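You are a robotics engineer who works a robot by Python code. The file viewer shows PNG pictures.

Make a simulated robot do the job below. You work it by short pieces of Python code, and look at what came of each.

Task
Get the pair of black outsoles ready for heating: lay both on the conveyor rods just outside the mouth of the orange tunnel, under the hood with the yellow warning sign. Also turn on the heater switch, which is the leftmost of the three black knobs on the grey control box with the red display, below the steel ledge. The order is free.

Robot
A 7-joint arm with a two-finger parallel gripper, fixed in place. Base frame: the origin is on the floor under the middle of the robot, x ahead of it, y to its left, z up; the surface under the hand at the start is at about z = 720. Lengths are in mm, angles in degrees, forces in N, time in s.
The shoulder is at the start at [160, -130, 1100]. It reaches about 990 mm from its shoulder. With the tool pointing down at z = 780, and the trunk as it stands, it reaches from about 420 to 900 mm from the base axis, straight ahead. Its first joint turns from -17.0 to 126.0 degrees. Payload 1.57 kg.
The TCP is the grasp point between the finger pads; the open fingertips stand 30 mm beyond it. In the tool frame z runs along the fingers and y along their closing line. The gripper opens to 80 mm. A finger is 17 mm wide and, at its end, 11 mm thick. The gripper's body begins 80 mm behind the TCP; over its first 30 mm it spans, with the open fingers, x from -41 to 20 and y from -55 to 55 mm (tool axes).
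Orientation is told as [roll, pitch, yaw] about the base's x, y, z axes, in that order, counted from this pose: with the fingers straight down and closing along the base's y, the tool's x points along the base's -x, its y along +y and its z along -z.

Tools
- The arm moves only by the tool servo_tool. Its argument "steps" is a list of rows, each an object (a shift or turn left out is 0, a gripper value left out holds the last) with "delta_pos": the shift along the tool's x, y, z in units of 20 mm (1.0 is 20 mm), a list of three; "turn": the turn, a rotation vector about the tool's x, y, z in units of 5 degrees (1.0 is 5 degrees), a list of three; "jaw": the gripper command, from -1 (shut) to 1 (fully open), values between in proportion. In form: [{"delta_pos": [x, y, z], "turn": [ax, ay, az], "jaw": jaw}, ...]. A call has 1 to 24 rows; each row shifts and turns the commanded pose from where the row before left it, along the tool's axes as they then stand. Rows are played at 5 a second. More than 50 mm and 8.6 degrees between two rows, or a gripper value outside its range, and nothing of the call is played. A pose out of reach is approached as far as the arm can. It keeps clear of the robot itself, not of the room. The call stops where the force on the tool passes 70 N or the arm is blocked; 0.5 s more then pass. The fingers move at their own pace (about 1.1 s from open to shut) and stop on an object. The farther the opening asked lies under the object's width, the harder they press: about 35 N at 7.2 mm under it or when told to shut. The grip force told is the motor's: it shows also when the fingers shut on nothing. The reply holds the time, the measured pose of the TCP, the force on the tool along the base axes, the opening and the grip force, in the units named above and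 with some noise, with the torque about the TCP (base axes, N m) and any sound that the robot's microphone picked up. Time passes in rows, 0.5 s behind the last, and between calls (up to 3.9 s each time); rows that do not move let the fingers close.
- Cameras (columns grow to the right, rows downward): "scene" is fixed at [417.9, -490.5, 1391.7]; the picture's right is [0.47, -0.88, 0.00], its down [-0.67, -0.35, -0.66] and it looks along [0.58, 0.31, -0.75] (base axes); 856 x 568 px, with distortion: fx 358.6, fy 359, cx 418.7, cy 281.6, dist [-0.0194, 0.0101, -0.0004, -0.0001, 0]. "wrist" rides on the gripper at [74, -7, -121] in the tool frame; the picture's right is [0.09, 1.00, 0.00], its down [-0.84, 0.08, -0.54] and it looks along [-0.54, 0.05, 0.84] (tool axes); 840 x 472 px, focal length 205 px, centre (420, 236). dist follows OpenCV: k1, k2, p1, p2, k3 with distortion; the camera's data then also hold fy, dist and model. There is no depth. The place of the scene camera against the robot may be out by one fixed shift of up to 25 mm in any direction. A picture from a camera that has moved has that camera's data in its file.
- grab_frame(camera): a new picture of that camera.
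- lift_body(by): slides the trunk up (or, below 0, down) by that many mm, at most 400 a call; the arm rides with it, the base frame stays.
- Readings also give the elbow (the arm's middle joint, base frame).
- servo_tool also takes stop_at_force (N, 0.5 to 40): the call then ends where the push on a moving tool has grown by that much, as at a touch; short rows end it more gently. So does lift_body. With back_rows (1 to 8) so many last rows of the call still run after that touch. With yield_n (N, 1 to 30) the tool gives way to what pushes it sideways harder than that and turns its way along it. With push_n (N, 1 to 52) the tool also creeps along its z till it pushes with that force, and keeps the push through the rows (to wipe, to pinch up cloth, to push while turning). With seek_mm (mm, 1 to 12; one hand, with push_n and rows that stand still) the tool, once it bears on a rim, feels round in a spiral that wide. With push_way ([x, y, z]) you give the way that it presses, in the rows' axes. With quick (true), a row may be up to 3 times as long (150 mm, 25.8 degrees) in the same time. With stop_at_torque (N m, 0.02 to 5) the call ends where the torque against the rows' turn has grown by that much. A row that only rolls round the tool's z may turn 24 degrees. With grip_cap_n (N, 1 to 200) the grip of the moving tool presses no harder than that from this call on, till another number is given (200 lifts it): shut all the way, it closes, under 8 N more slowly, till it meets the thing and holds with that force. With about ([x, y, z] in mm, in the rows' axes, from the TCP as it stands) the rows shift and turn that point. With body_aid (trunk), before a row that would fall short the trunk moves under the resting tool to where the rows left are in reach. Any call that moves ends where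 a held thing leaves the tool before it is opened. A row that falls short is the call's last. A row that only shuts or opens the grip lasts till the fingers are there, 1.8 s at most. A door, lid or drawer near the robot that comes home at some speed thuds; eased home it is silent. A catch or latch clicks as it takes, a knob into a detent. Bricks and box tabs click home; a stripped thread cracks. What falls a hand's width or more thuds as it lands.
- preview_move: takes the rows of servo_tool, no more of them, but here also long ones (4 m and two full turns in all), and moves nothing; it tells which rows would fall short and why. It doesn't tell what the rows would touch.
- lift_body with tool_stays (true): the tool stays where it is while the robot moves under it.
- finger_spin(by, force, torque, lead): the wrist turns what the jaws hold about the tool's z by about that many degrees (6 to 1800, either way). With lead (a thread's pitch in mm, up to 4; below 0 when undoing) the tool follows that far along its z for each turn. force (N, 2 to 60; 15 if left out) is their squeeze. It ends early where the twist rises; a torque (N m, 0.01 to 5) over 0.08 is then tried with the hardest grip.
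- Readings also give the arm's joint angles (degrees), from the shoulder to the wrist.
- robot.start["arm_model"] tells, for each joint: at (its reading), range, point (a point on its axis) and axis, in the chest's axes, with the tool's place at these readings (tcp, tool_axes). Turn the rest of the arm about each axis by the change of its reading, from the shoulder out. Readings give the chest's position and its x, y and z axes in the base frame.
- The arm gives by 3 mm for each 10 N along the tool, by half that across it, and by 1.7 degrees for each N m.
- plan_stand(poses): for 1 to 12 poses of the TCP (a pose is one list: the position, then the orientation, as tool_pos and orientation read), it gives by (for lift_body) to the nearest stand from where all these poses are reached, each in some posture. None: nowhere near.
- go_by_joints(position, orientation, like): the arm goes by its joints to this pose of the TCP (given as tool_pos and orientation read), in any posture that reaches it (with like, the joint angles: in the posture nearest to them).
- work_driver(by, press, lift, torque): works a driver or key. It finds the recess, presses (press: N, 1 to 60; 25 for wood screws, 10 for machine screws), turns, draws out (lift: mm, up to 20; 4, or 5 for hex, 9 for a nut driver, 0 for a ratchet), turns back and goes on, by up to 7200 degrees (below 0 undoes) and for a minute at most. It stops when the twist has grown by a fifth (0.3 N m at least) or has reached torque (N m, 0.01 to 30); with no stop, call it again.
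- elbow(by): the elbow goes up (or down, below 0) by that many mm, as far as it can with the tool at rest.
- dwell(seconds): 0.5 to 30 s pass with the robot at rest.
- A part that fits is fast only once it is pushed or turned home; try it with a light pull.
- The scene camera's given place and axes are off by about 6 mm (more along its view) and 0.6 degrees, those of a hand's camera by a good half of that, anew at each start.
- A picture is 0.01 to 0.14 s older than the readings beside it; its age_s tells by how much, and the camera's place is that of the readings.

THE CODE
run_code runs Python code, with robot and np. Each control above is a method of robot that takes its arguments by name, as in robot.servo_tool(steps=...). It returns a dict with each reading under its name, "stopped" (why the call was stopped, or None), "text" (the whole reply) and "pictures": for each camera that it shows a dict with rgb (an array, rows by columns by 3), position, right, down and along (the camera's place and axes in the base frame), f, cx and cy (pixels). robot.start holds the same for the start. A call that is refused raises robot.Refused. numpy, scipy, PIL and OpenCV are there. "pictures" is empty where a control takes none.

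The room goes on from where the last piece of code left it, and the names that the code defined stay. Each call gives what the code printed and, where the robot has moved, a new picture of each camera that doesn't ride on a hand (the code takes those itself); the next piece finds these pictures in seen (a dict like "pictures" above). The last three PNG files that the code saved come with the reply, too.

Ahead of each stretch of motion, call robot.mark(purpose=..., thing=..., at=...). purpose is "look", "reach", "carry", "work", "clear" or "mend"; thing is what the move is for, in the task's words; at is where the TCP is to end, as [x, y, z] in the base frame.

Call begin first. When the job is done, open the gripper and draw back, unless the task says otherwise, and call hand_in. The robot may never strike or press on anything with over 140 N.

Request:
begin()

```text
The code runs in /workdir/runs/start0.
clock: 0.0
tool_pos: [699.8, 126.8, 925.6]
orientation: [-0.1, 0.0, 0.0]
force: [-0.4, 0.3, 0.7]
torque: [0.03, -0.01, 0.01]
finger_gap: 80.1
grasp_force: 0.1
joint angles: [-4.3, 48.3, 33.1, 88.8, -31.1, 52.4, 47.9]
elbow: [480.4, -84.5, 1342.6]
trunk travel left (down, up): [-675.0, 115.0]
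chest position: [161.6, 0.5, 1099.2]
chest axes: [[1.0, -0.0002, -0.0006], [0.0002, 1.0, -0.0004], [0.0006, 0.0004, 1.0]]
at 0 s; pictures: scene
```

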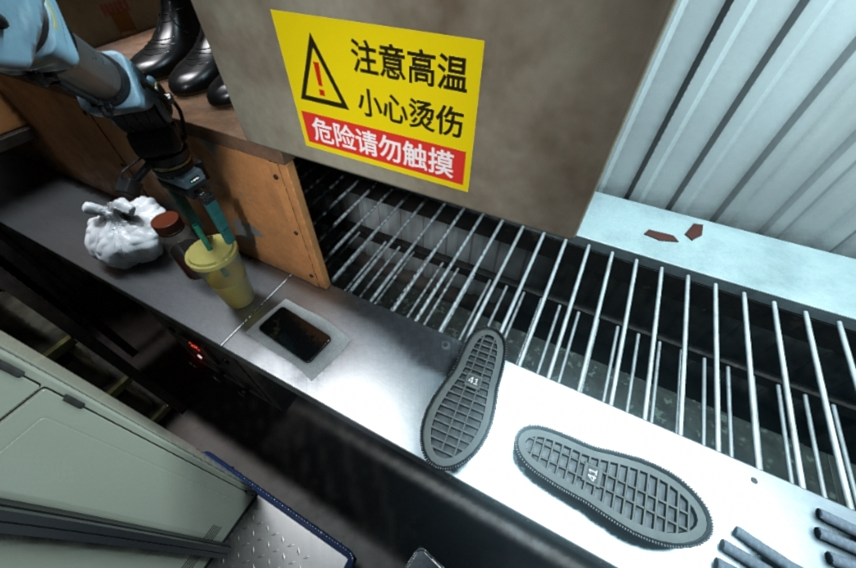

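```python
import numpy as np, cv2
from PIL import Image
print({k:v for k,v in robot.start.items() if k not in('pictures',)})
s=robot.grab_frame(camera='scene'); w=robot.grab_frame(camera='wrist')
print(s.keys()); 
for r in (s,w):
    for k,p in r['pictures'].items():
        print(k,{a:b for a,b in p.items() if a!='rgb'})
S0=s['pictures']['scene'];W0=w['pictures']['wrist']
Image.fromarray(S0['rgb']).resize((1712,1136),Image.LANCZOS).save('s0.png')
Image.fromarray(W0['rgb']).resize((1680,944),Image.LANCZOS).save('w0.png')
```

```text
{'stopped': None, 'text': 'clock: 0.0\ntool_pos: [699.8, 126.8, 925.6]\norientation: [-0.1, 0.0, 0.0]\nforce: [-0.4, 0.3, 0.7]\ntorque: [0.03, -0.01, 0.01]\nfinger_gap: 80.1\ngrasp_force: 0.1\njoint angles: [-4.3, 48.3, 33.1, 88.8, -31.1, 52.4, 47.9]\nelbow: [480.4, -84.5, 1342.6]\ntrunk travel left (down, up): [-675.0, 115.0]\nchest position: [161.6, 0.5, 1099.2]\nchest axes: [[1.0, -0.0002, -0.0006], [0.0002, 1.0, -0.0004], [0.0006, 0.0004, 1.0]]', 'clock': 0.0, 'tool_pos': [699.8, 126.8, 925.6], 'orientation': [-0.1, 0.0, 0.0], 'force': [-0.4, 0.3, 0.7], 'torque': [0.03, -0.01, 0.01], 'finger_gap': 80.1, 'grasp_force': 0.1, 'joint angles': [-4.3, 48.3, 33.1, 88.8, -31.1, 52.4, 47.9], 'elbow': [480.4, -84.5, 1342.6], 'trunk travel left (down, up)': [-675.0, 115.0], 'chest position': [161.6, 0.5, 1099.2], 'chest axes': [[1.0, -0.0002, -0.0006], [0.0002, 1.0, -0.0004], [0.0006, 0.0004, 1.0]], 'arm_model': {'at': [-4.27, 48.29, 33.14, 88.78, -31.08, 52.36, 47.95], 'range': [[-15.0, 124.0], [-18.0, 155.0], [-147.0, 147.0], [2.0, 147.0], [-164.0, 164.0], [-115.0, 115.0], [-172.0, 172.0]], 'point': [[-0.6, -130.4, -99.6], [-0.7, -130.5, 0.4], [89.2, -123.8, 80.9], [319.1, -85.3, 244.3], [408.4, -16.4, 201.0], [537.4, 126.4, 52.8], [537.5, 126.4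, -17.2]], 'axis': [[0.0006, 0.0004, -1.0], [-0.0745, 0.9972, 0.0004], [0.744, 0.0553, 0.6659], [-0.4253, 0.8078, 0.4082], [0.5309, 0.588, -0.6102], [-0.7426, 0.6697, -0.0009], [0.001, -0.0002, -1.0]], 'slides': [False, False, False, False, False, False, False], 'tcp': [537.6, 126.4, -172.2], 'tool_axes': [[-1.0, -0.0001, -0.001], [-0.0001, 1.0, -0.0002], [0.001, -0.0002, -1.0]]}}
dict_keys(['stopped', 'text', 'taken', 'pictures'])
scene {'position': array([ 417.9, -490.5, 1391.7]), 'right': array([ 0.4699, -0.8827,  0.    ]), 'down': array([-0.6664, -0.3547, -0.6558]), 'along': array([ 0.5789,  0.3081, -0.7549]), 'f': 358.6, 'cx': 418.7, 'cy': 281.6, 'fy': 359.0, 'dist': array([-0.0194,  0.0101, -0.0004, -0.0001,  0.    ]), 'model': 'radial', 'age_s': 0.036}
wrist {'position': array([ 625.3,  120.5, 1045.8]), 'right': array([-9.270e-02,  9.957e-01, -4.000e-04]), 'down': array([0.8371, 0.0782, 0.5413]), 'along': array([ 0.539 ,  0.0499, -0.8408]), 'f': 205.3, 'cx': 420.0, 'cy': 236.0, 'age_s': 0.029}
at 0 s; pictures: s0.png, w0.png
```

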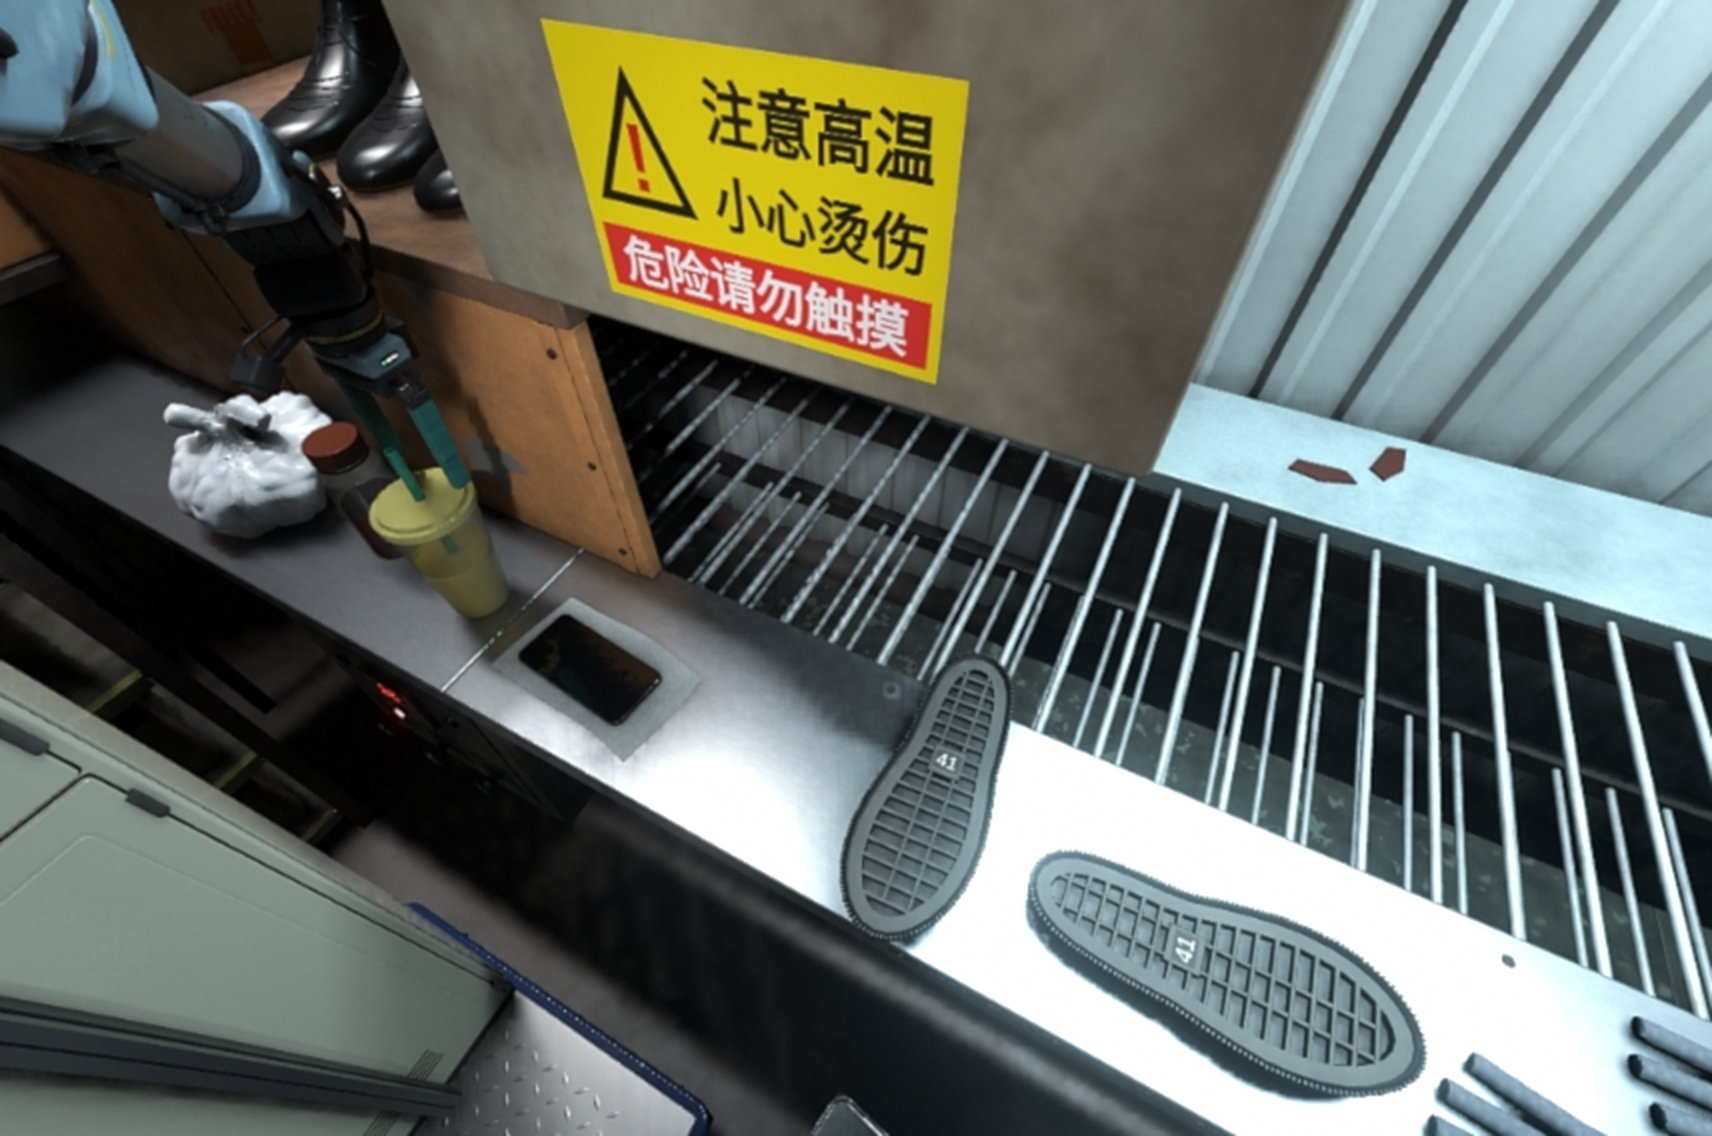

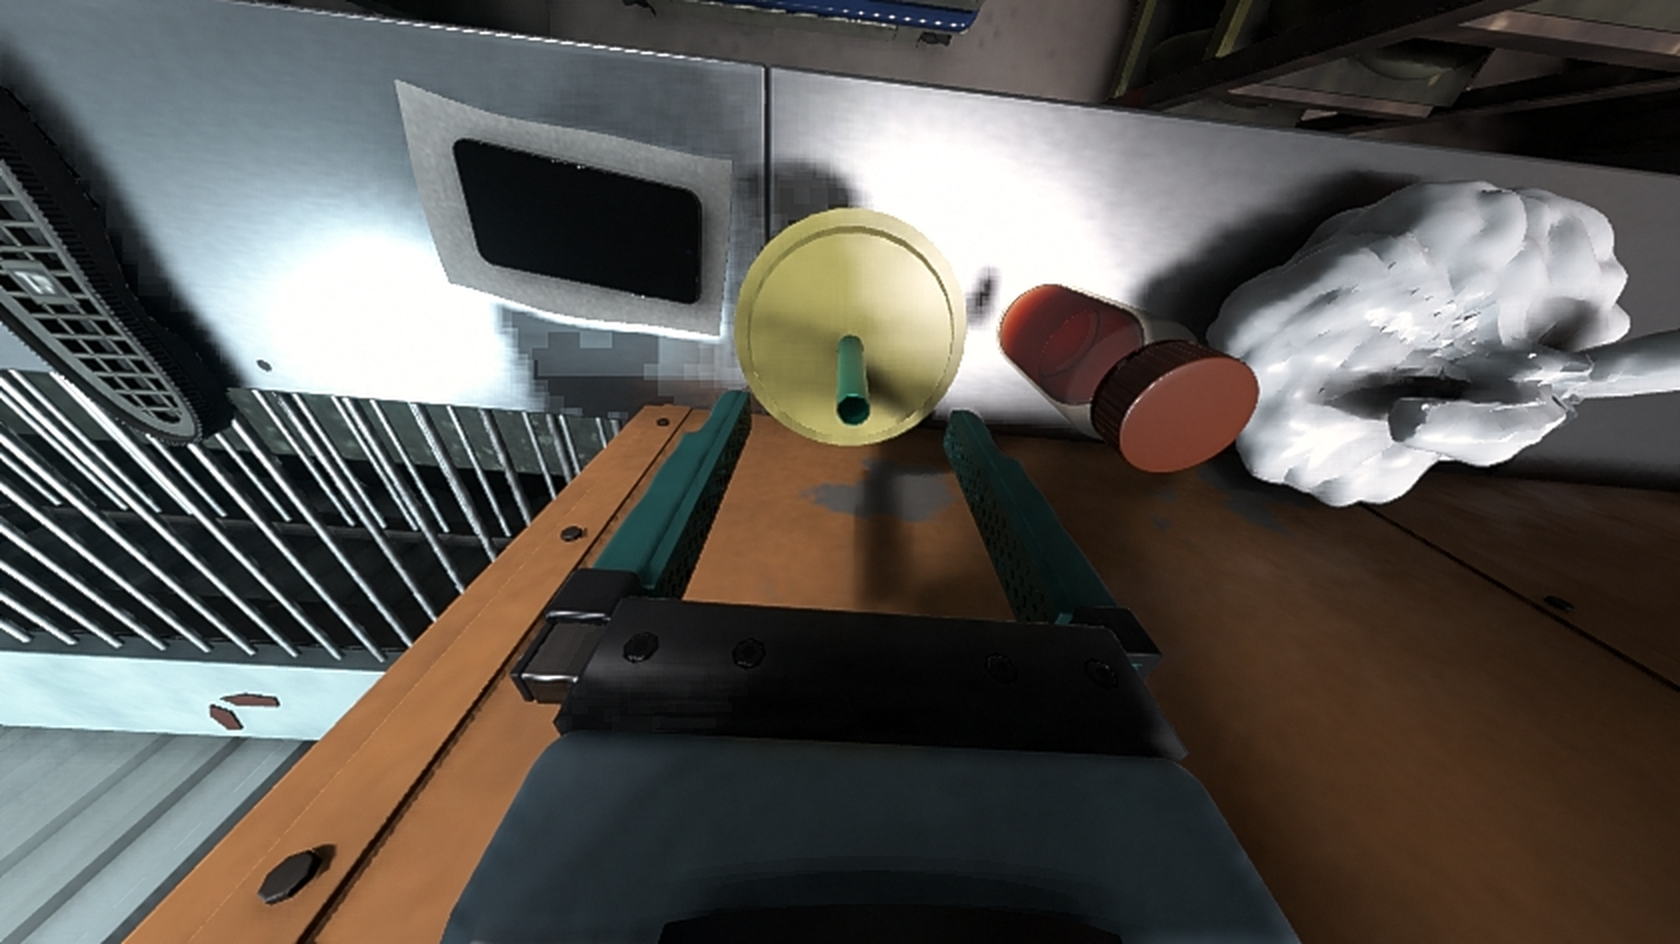

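```python
def ray(P,u,v):
    f=P['f'];fy=P.get('fy',f)
    if P.get('dist') is not None:
        K=np.array([[f,0,P['cx']],[0,fy,P['cy']],[0,0,1]])
        x,y=cv2.undistortPoints(np.array([[[u,v]]],float),K,np.array(P['dist']))[0,0]
    else: x=(u-P['cx'])/f;y=(v-P['cy'])/fy
    d=np.array(P['right'])*x+np.array(P['down'])*y+np.array(P['along'])
    return np.array(P['position'],float),d/np.linalg.norm(d)
def hit(P,u,v,val,ax=2):
    o,d=ray(P,u,v);return o+d*(val-o[ax])/d[ax]
def proj(P,X):
    X=np.array(X,float)-P['position'];x=X@P['right'];y=X@P['down'];z=X@P['along']
    x/=z;y/=z
    if P.get('dist') is not None:
        k1,k2,p1,p2,k3=P['dist'];r=x*x+y*y;c=1+k1*r+k2*r*r+k3*r**3
        x,y=x*c+2*p1*x*y+p2*(r+2*x*x),y*c+p1*(r+2*y*y)+2*p2*x*y
    return np.array([P['cx']+P['f']*x,P['cy']+P.get('fy',P['f'])*y])
def tri(*obs):
    A=np.zeros((3,3));b=np.zeros(3);R=[]
    for P,u,v in obs:
        o,d=ray(P,u,v);M=np.eye(3)-np.outer(d,d);A+=M;b+=M@o;R.append((o,M))
    X=np.linalg.solve(A,b)
    return X.round(1),[round(float(np.linalg.norm(M@(X-o))),1) for o,M in R]
def crop(P,box,k,name,gain=1,gamma=1):
    x0,y0,x1,y1=box
    a=P['rgb'][y0:y1,x0:x1].astype(float)/255
    a=np.clip((a*gain)**gamma,0,1)*255
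    im=cv2.resize(a.astype(np.uint8),None,fx=k,fy=k,interpolation=cv2.INTER_CUBIC)
    st=10 if k>=6 else 20 if k>=3 else 50
    for x in range((x0//st+1)*st,x1,st):
        X=int((x-x0+.5)*k);cv2.line(im,(X,0),(X,8),(0,255,0),1);cv2.putText(im,str(x),(X-12,20),0,.38,(0,255,0),1)
    for y in range((y0//st+1)*st,y1,st):
        Y=int((y-y0+.5)*k);cv2.line(im,(0,Y),(8,Y),(0,255,0),1);cv2.putText(im,str(y),(10,Y+4),0,.38,(0,255,0),1)
    Image.fromarray(im).save(name)
np.set_printoptions(precision=1,suppress=True)
fr=[robot.grab_frame(camera='scene')['pictures']['scene']['rgb'].astype(float) for i in range(12)]
S0=dict(S0);S0['rgb']=np.mean(fr,0)
crop(S0,(140,300,320,440),8,'a.png',1.5,.5)
crop(S0,(400,310,730,568),4,'b.png')
crop(S0,(220,120,620,380),4,'c.png',1,.7)
for n,a,b in [('seam front',(221,345),(383,33)),('seam back',(291,275),None),('phone/cloth corner',(312,380),(198,40)),('cloth2',(350,339),(225,141)),('cloth3',(286,299),(360,169)),('screw',(446,345),(132,183)),('bolt low',(311.5,276),(331,211)),('bolt mid',(296,233),(285.5,267)),('bolt top',(276,177),(145,438)),('scrap',(694,232),(112,358))]:
    print(n,hit(S0,*a,720), None if b is None else (hit(W0,*b,720),tri((S0,*a),(W0,*b))))
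```

```text
seam front [572.1  75.5 720. ] (array([560.9,  71.5, 720. ]), (array([566.5,  71.1, 727.8]), [4.3, 4.3]))
seam back [800.8  78.8 720. ] None
phone/cloth corner [ 601.3 -150.1  720. ] (array([ 586.9, -143.9,  720. ]), (array([ 594. , -147.8,  718.9]), [7.7, 7.7]))
cloth2 [ 716.3 -161.9  720. ] (array([ 696.9, -157.9,  720. ]), (array([ 706.3, -162. ,  720. ]), [9.4, 9.4]))
cloth3 [735.6  37.3 720. ] (array([719.1,  35.1, 720. ]), (array([725.9,  34.1, 723.3]), [7.5, 7.5]))
screw [ 801.2 -353.1  720. ] (array([ 775.9, -334. ,  720. ]), (array([ 791.8, -352.2,  713.1]), [11.6, 11.6]))
bolt low [822.5  30.8 720. ] (array([796.8, -20.1, 720. ]), (array([786. ,  -4.7, 761.7]), [9.8, 9.8]))
bolt mid [930.4 174.1 720. ] (array([ 937.1, -133.1,  720. ]), (array([786.5,  -3.5, 892. ]), [10.2, 10.2]))
bolt top [1116.9  421.2  720. ] (array([ 2199.8, -1157.5,   720. ]), (array([ 788.2,   -4.8, 1022.2]), [10.8, 10.8]))
scrap [1465.7 -820.3  720. ] (array([1363.9, -757.5,  720. ]), (array([1431.7, -818.1,  714.6]), [23.3, 23.3]))
at 0 s; pictures: a.png, b.png, c.png
```

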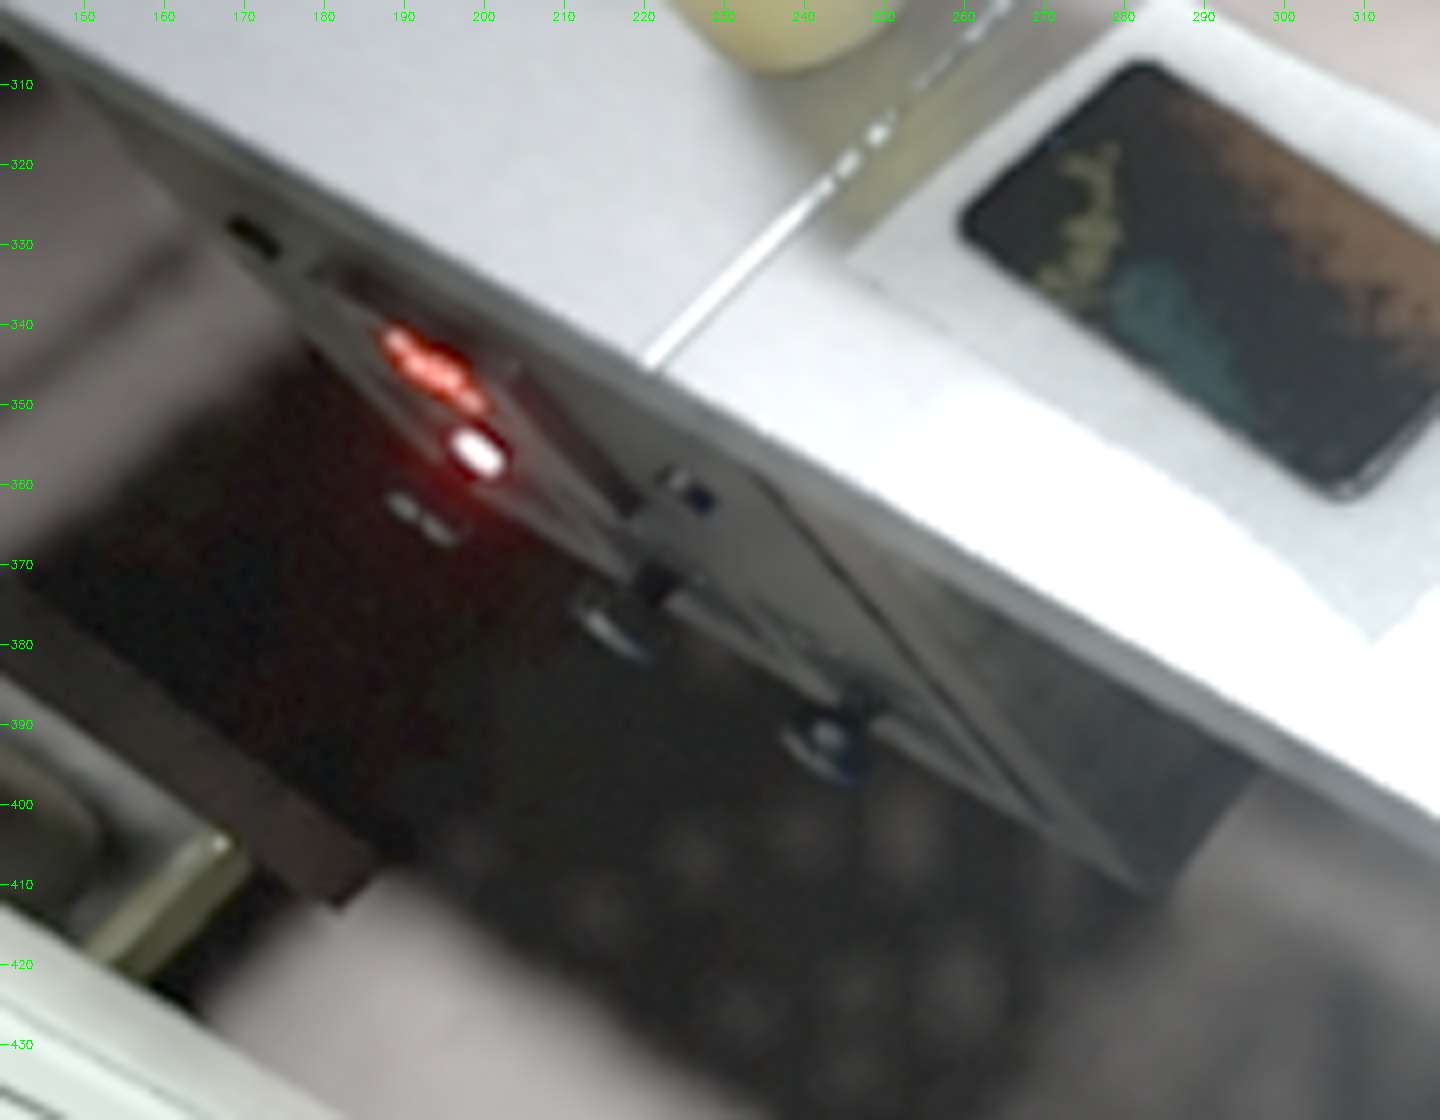

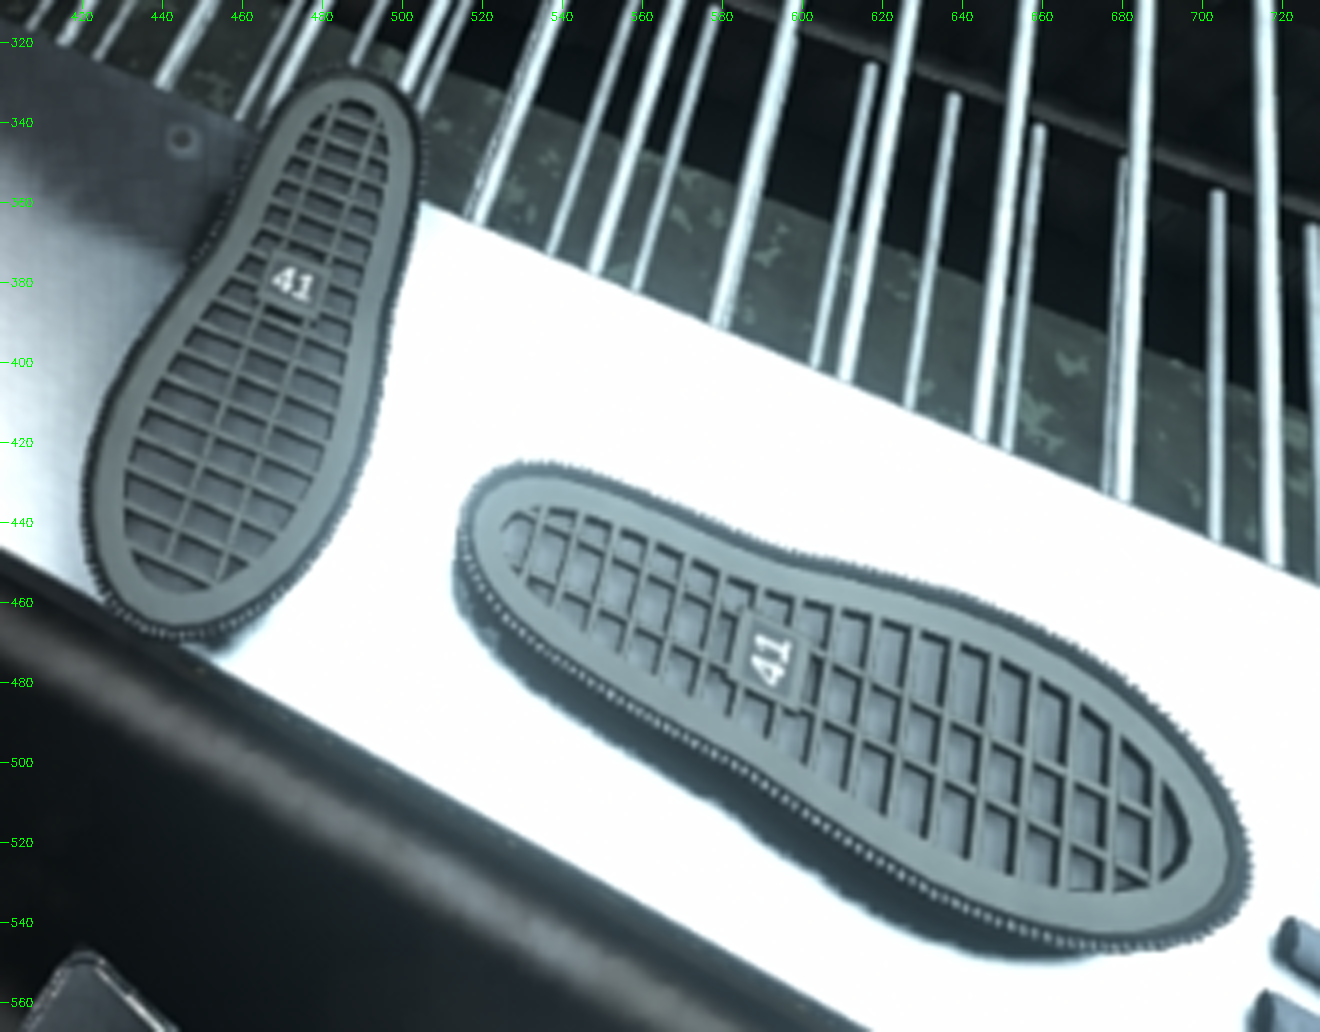

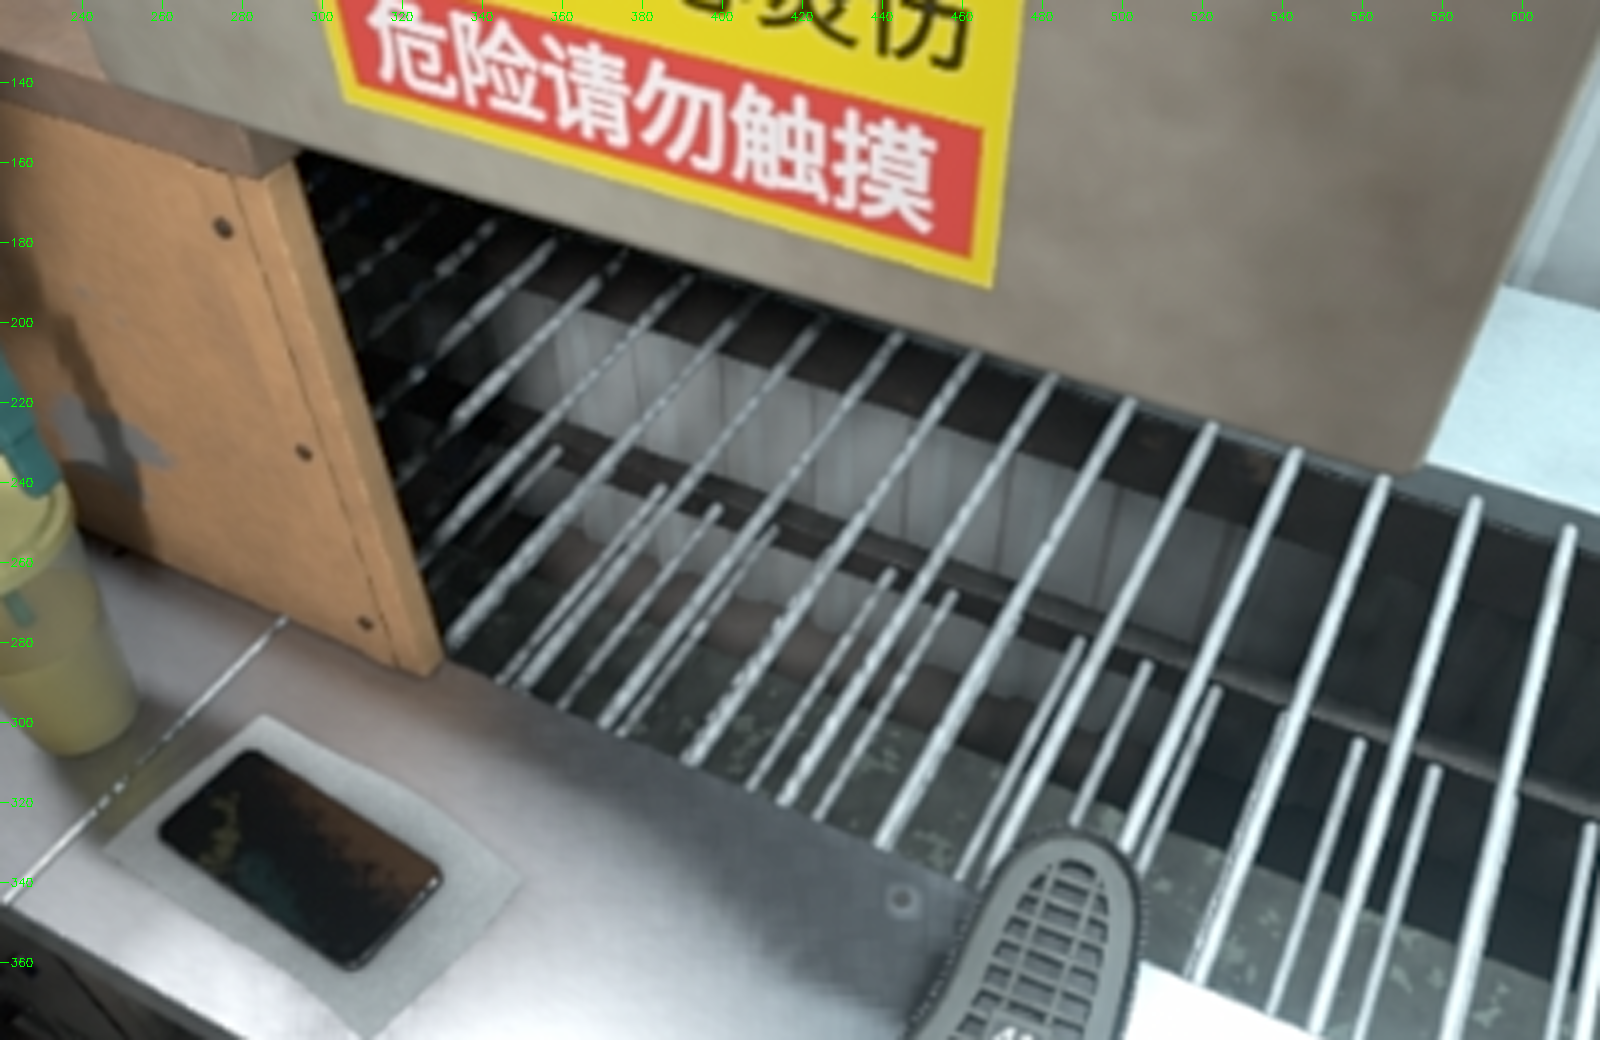

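```python
fr=[robot.grab_frame(camera='wrist')['pictures']['wrist']['rgb'].astype(float) for i in range(8)]
W0=dict(W0);W0['rgb']=np.mean(fr,0)
crop(S0,(140,150,340,320),7,'a.png',1,.7)
crop(W0,(0,0,400,240),4,'b.png',1,.7)
crop(W0,(0,200,400,472),4,'c.png',1,.7)
for y in (126.8-40,126.8-51,126.8+40,126.8+51):
    print(y,proj(S0,[699.8,y,895.6]),proj(W0,[699.8,y,895.6]))
```

```text
86.8 [230.6 248. ] [369.7 209.1]
75.8 [234.5 249.8] [355.8 208. ]
166.8 [203.  235.4] [467.8 217.4]
177.8 [199.4 233.8] [480.9 218.5]
at 0 s; pictures: a.png, b.png, c.png
```

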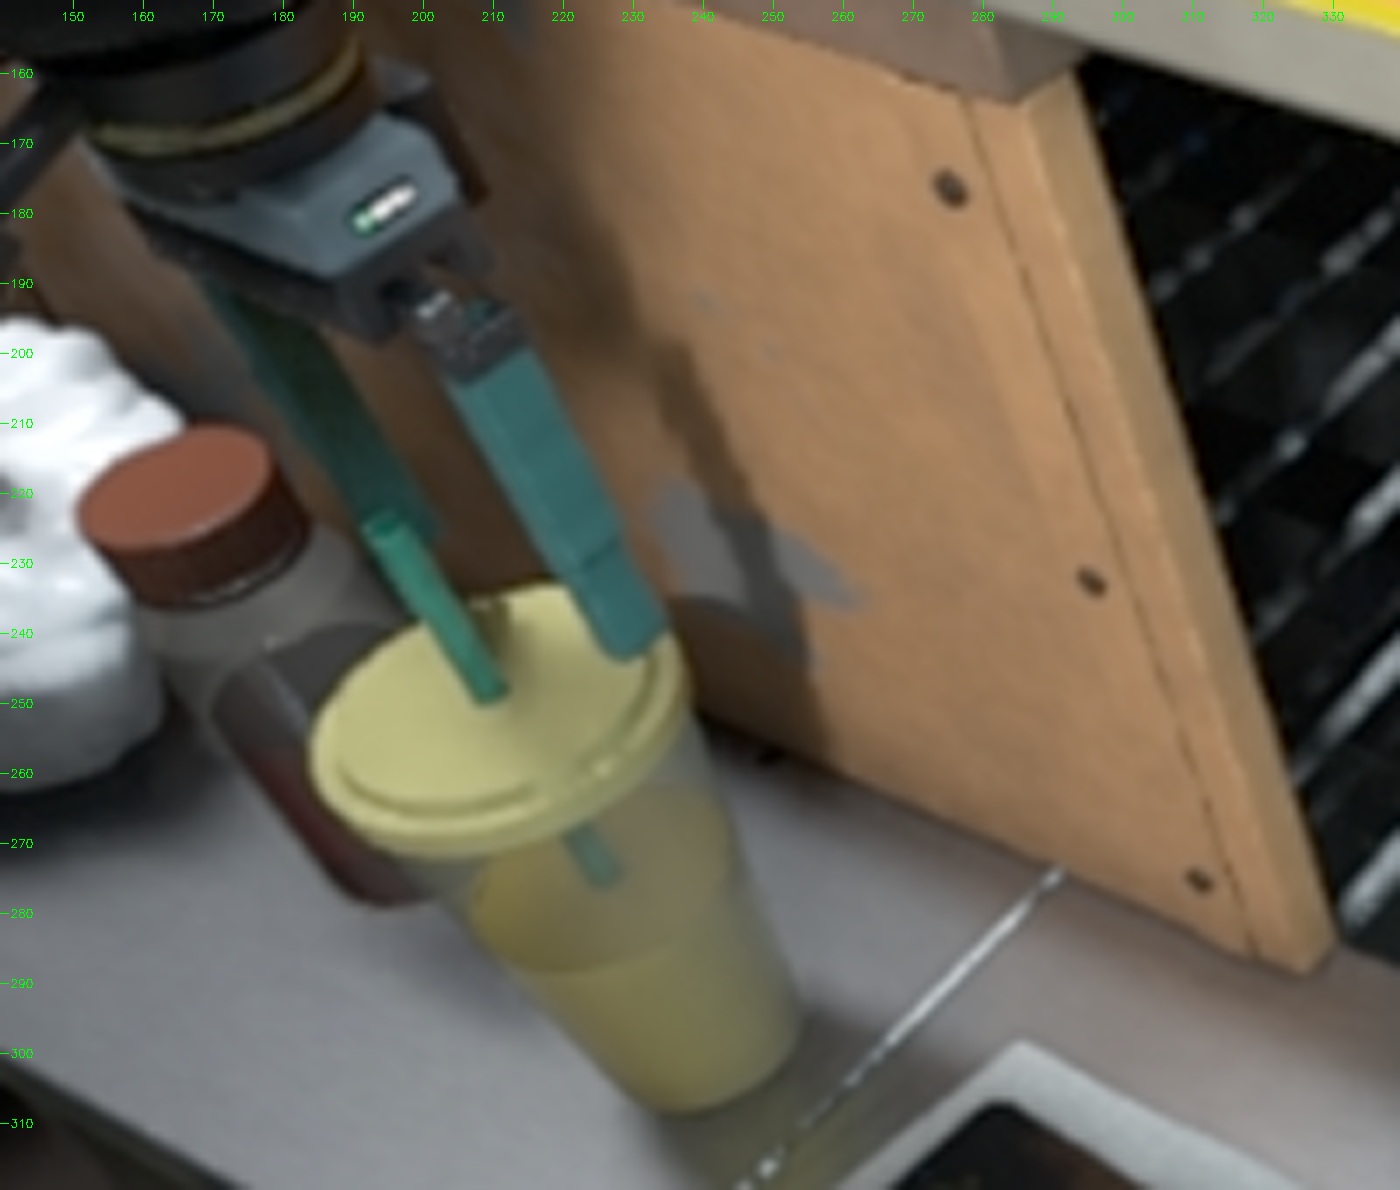

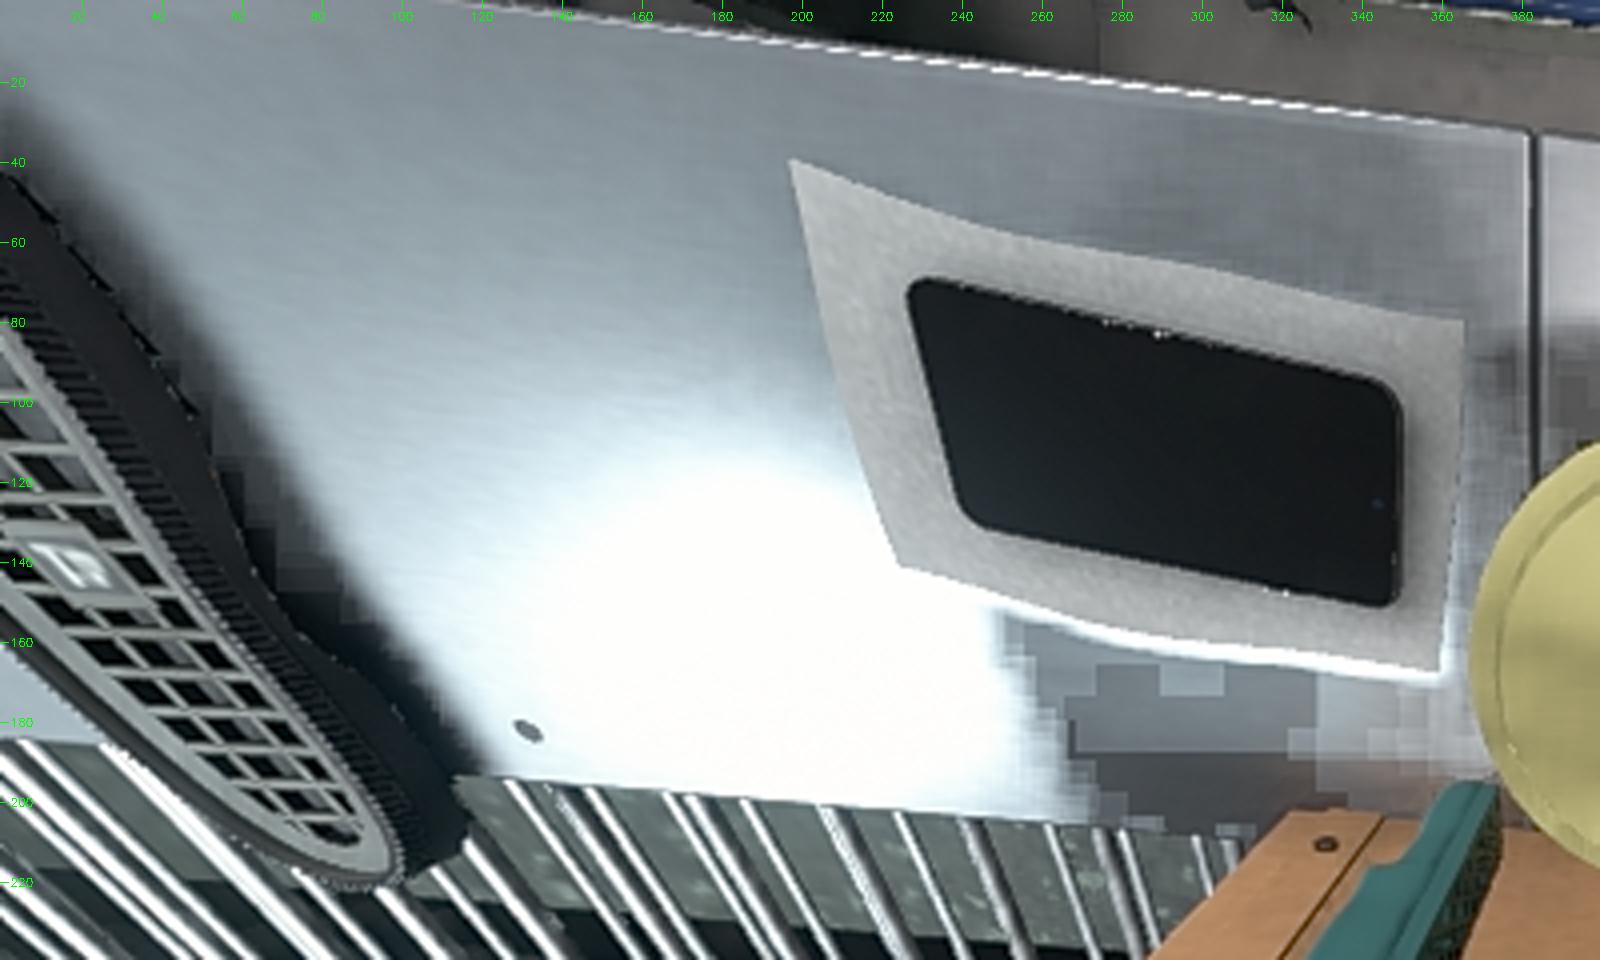

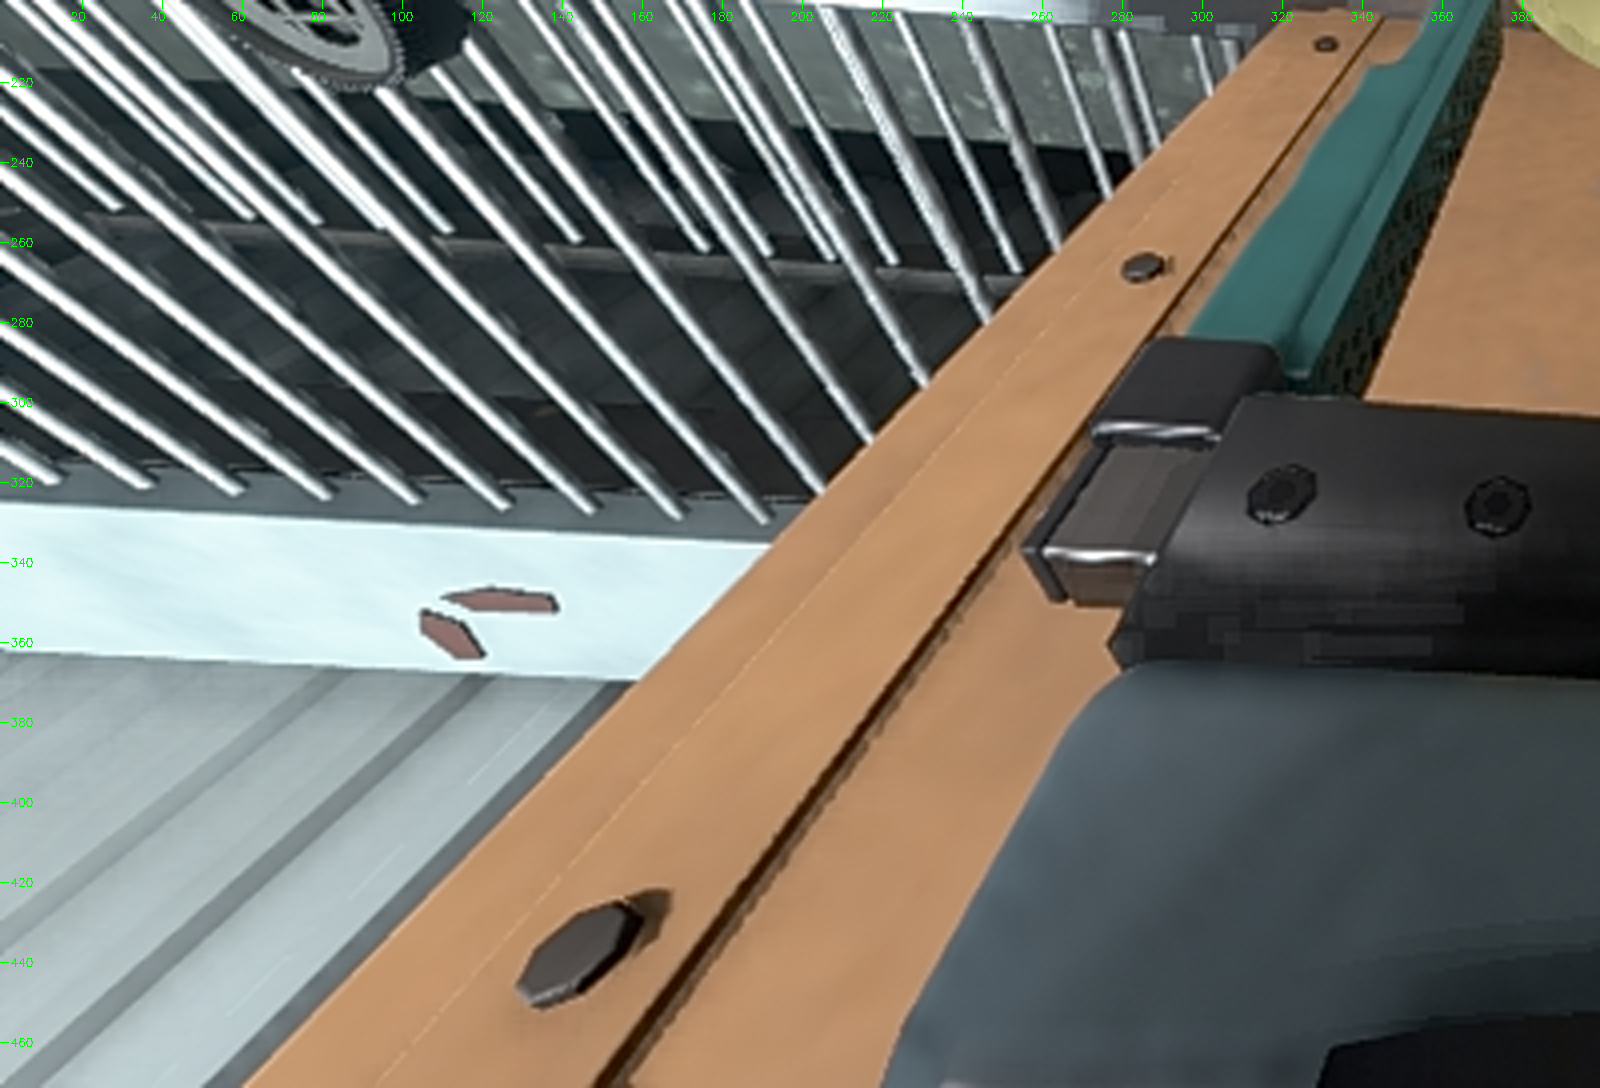

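```python
from scipy.optimize import least_squares
from scipy.spatial.transform import Rotation as Rot
def adj(P,t,r):
    Q=dict(P);R=Rot.from_rotvec(np.radians(r)).as_matrix()
    Q['position']=np.array(P['position'])+t
    for k in('right','down','along'):Q[k]=R@np.array(P[k])
    return Q
C={'bt':((275.4,176.5),(144,437.5)),'bm':((295.4,232.5),(285.3,266.3)),'bl':((310.8,275.2),(331,210.5)),
'c3':((285.4,298.1),(359.8,167.8)),'c4':((245.3,331.5),(365.8,80)),'c1':((311.3,379.7),(197,39.3)),'c2':((350,339.5),(224,140.8)),
'screw':((445,344.3),(131.5,182.3)),'seam':((221,345.5),(382.8,33)),'straw':((194.2,224.2),(426,203.5)),'cap':((164.6,219),(594,206)),
'41':((472.8,381),(17,140.8)),'scr1':((694,231.5),(112.5,357.5)),'scr2':((661,236),(125,349))}
names=list(C)
X0=np.array([tri((S0,*C[n][0]),(W0,*C[n][1]))[0] for n in names])
def res(p):
    S=adj(S0,p[0:3],p[3:6]);W=adj(W0,p[6:9],p[9:12]);X=p[12:].reshape(-1,3);r=[]
    for n,x in zip(names,X):
        r+=list((proj(S,x)-C[n][0])/.7)+list((proj(W,x)-C[n][1])/.7)
    D=dict(zip(names,X))
    for n in('screw','seam'):r.append((D[n][2]-720.5)/3)
    for n in('c1','c2','c3','c4','seam'):r.append((D[n][2]-D['screw'][2])/1.5)
    for n in('bt','bm'):r+=list((D[n][:2]-D['bl'][:2])/.7)
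    r+=list((proj(S,[699.8,77,895.6])-[231,242.7])/1.5)
    r+=list(p[0:3]/14)+list(p[3:6]/.5)+list(p[6:9]/3)+list(p[9:12]/.3)
    return np.array(r)
o=least_squares(res,np.r_[np.zeros(12),X0.ravel()]);p=o.x
np.set_printoptions(precision=2,suppress=True)
print(p[:12],o.cost)
np.set_printoptions(precision=1,suppress=True)
for n,x in zip(names,p[12:].reshape(-1,3)):print(n,x)
S=adj(S0,p[0:3],p[3:6]);W=adj(W0,p[6:9],p[9:12]);PS=p[:6].copy()
print(res(p))
for n,uv in dict(A_heel=(487,326),A_toe=(443,470),A41=(472.8,381),A_l=(451,371),A_r=(499.5,384),B_heel=(514,442),B_toe=(713,527),B41=(592,473.5),B_u=(598,448),B_d=(581,497)).items():print(n,hit(S,*uv,745))
for n,uv in dict(edgeback1=(331,284),edgeback2=(505,360),edgeback3=(729,456),front1=(400,446),front2=(617,567),post=(326,288)).items():print(n,hit(S,*uv,720))
for uv in [(191,364),(216,378),(242,394)]:print('knob',[hit(S,*uv,x,0) for x in (530,545,560,575)])
for uv in [(294,157),(248,140),(574,237),(467,191)]:print('hood',[hit(S,*uv,x,0) for x in (790,810,830)])
```

```text
[  5.85   2.14 -22.34   0.48   0.84  -0.03   2.25  -1.62   2.92  -0.35
  -0.52  -0.01] 10.7300250908272
bt [ 783.4   -8.4 1018.5]
bm [783.2  -8.4 888.7]
bl [783.2  -8.4 759.3]
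c3 [723.5  30.2 719.8]
c4 [611.7  45.2 720. ]
c1 [ 591.2 -152.1  719.8]
c2 [ 702.5 -167.   719.9]
screw [ 783.4 -348.3  719.7]
seam [565.1  67.1 719.1]
straw [676.2 126.1 939.8]
cap [688.3 271.9 887.7]
41 [ 724.1 -432.8  743.6]
scr1 [1396.5 -792.5  723. ]
scr2 [1337.  -715.9  723.3]
[-0.4 -0.2 -0.1 -0.1  0.   0.1 -0.1  0.   0.3  0.   0.3  0.4  0.2 -0.1
  0.1 -0.2 -0.4  0.6 -0.1  0.3 -0.3  0.4 -0.1  0.2  0.6 -0.6  0.2 -0.6
 -0.1 -0.1 -0.1  0.   0.4 -1.1 -0.  -0.5 -0.1  0.2 -0.   0.1 -0.7  0.7
 -0.2  0.4  0.3 -0.5  0.1 -0.4 -0.   0.6  0.1  0.6 -0.1  0.6  0.1  0.6
 -0.3 -0.5  0.1  0.2  0.1  0.2 -0.4  0.3  0.   0.   0.1  0.8 -0.3  0.4
  0.2 -1.6  1.   1.7 -0.1  0.7 -0.5  1.  -1.2 -1.7 -0. ]
A_heel [ 848.3 -412.5  745. ]
A_toe [ 561.3 -448.8  745. ]
A41 [ 722.6 -432.9  745. ]
A_l [ 722.3 -388.7  745. ]
A_r [ 739.8 -478.6  745. ]
B_heel [ 654.2 -534.7  745. ]
B_toe [ 674.3 -825.2  745. ]
B41 [ 665.2 -658.3  745. ]
B_u [ 708.6 -659.5  745. ]
B_d [ 624.5 -649.9  745. ]
edgeback1 [806.2 -38.2 720. ]
edgeback2 [ 805.8 -470.6  720. ]
edgeback3 [ 808.1 -862.4  720. ]
front1 [ 566.4 -365.7  720. ]
front2 [ 568.2 -719.6  720. ]
post [790.8 -35.2 720. ]
knob [array([530. , 271.2, 511. ]), array([545. , 378.4, 389.8]), array([560. , 485.7, 268.6]), array([575. , 592.9, 147.5])]
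knob [array([530., 160., 536.]), array([545. , 251.5, 418.3]), array([560. , 343. , 300.7]), array([575. , 434.6, 183. ])]
knob [array([530. ,  68.3, 538.4]), array([545. , 146.8, 421.1]), array([560. , 225.4, 303.7]), array([575. , 304. , 186.4])]
hood [array([ 790. ,  -62.5, 1066.1]), array([ 810. ,  -39.3, 1049.5]), array([ 830.,  -16., 1033.])]
hood [array([ 790. ,   35.7, 1071.9]), array([ 810. ,   64.4, 1055.7]), array([ 830. ,   93. , 1039.5])]
hood [array([ 790. , -499.6, 1075.9]), array([ 810. , -500.2, 1059.9]), array([ 830. , -500.8, 1043.9])]
hood [array([ 790. , -359.1, 1096. ]), array([ 810. , -352. , 1081.1]), array([ 830. , -345. , 1066.2])]
at 0 s; pictures: none, as the robot has not moved
```

```python
def projN(P,X):
    X=X-P['position'];z=X@P['along'];x=X@P['right']/z;y=X@P['down']/z
    if P.get('dist') is not None:
        k1,k2,p1,p2,k3=P['dist'];r=x*x+y*y;c=1+k1*r+k2*r*r+k3*r**3
        x,y=x*c+2*p1*x*y+p2*(r+2*x*x),y*c+p1*(r+2*y*y)+2*p2*x*y
    u=P['cx']+P['f']*x;v=P['cy']+P.get('fy',P['f'])*y
    u[z<=0]=-99
    return u,v
def top(P,xr,yr,z,k,name,gamma=1,st=20):
    xs=np.arange(xr[1],xr[0],-1/k);ys=np.arange(yr[1],yr[0],-1/k)
    Y,X=np.meshgrid(ys,xs);G=np.stack([X,Y,np.full_like(X,z)],-1)
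    u,v=projN(P,G)
    im=cv2.remap(np.float32(P['rgb']),u.astype(np.float32),v.astype(np.float32),cv2.INTER_CUBIC)
    im=(np.clip(im/255,0,1)**gamma*255).astype(np.uint8)
    for x in range((xr[0]//st+1)*st,xr[1],st):
        r=int((xr[1]-x)*k);cv2.line(im,(0,r),(10,r),(255,0,0),1);cv2.putText(im,str(x),(12,r+4),0,.38,(255,0,0),1)
        for y in range((yr[0]//st+1)*st,yr[1],st):cv2.circle(im,(int((yr[1]-y)*k),r),1,(255,0,0),-1)
    for y in range((yr[0]//st+1)*st,yr[1],st):
        c=int((yr[1]-y)*k);cv2.line(im,(c,0),(c,10),(255,0,0),1);cv2.putText(im,str(y),(c-16,22),0,.38,(255,0,0),1)
    Image.fromarray(im).save(name)
top(S,(530,890),(-880,-340),745,3,'a.png')
top(S,(530,1400),(-900,200),705,1.3,'b.png',.8,50)
top(W,(530,1400),(-900,200),705,1.3,'c.png',.8,50)
```

```text
at 0 s; pictures: a.png, b.png, c.png
```

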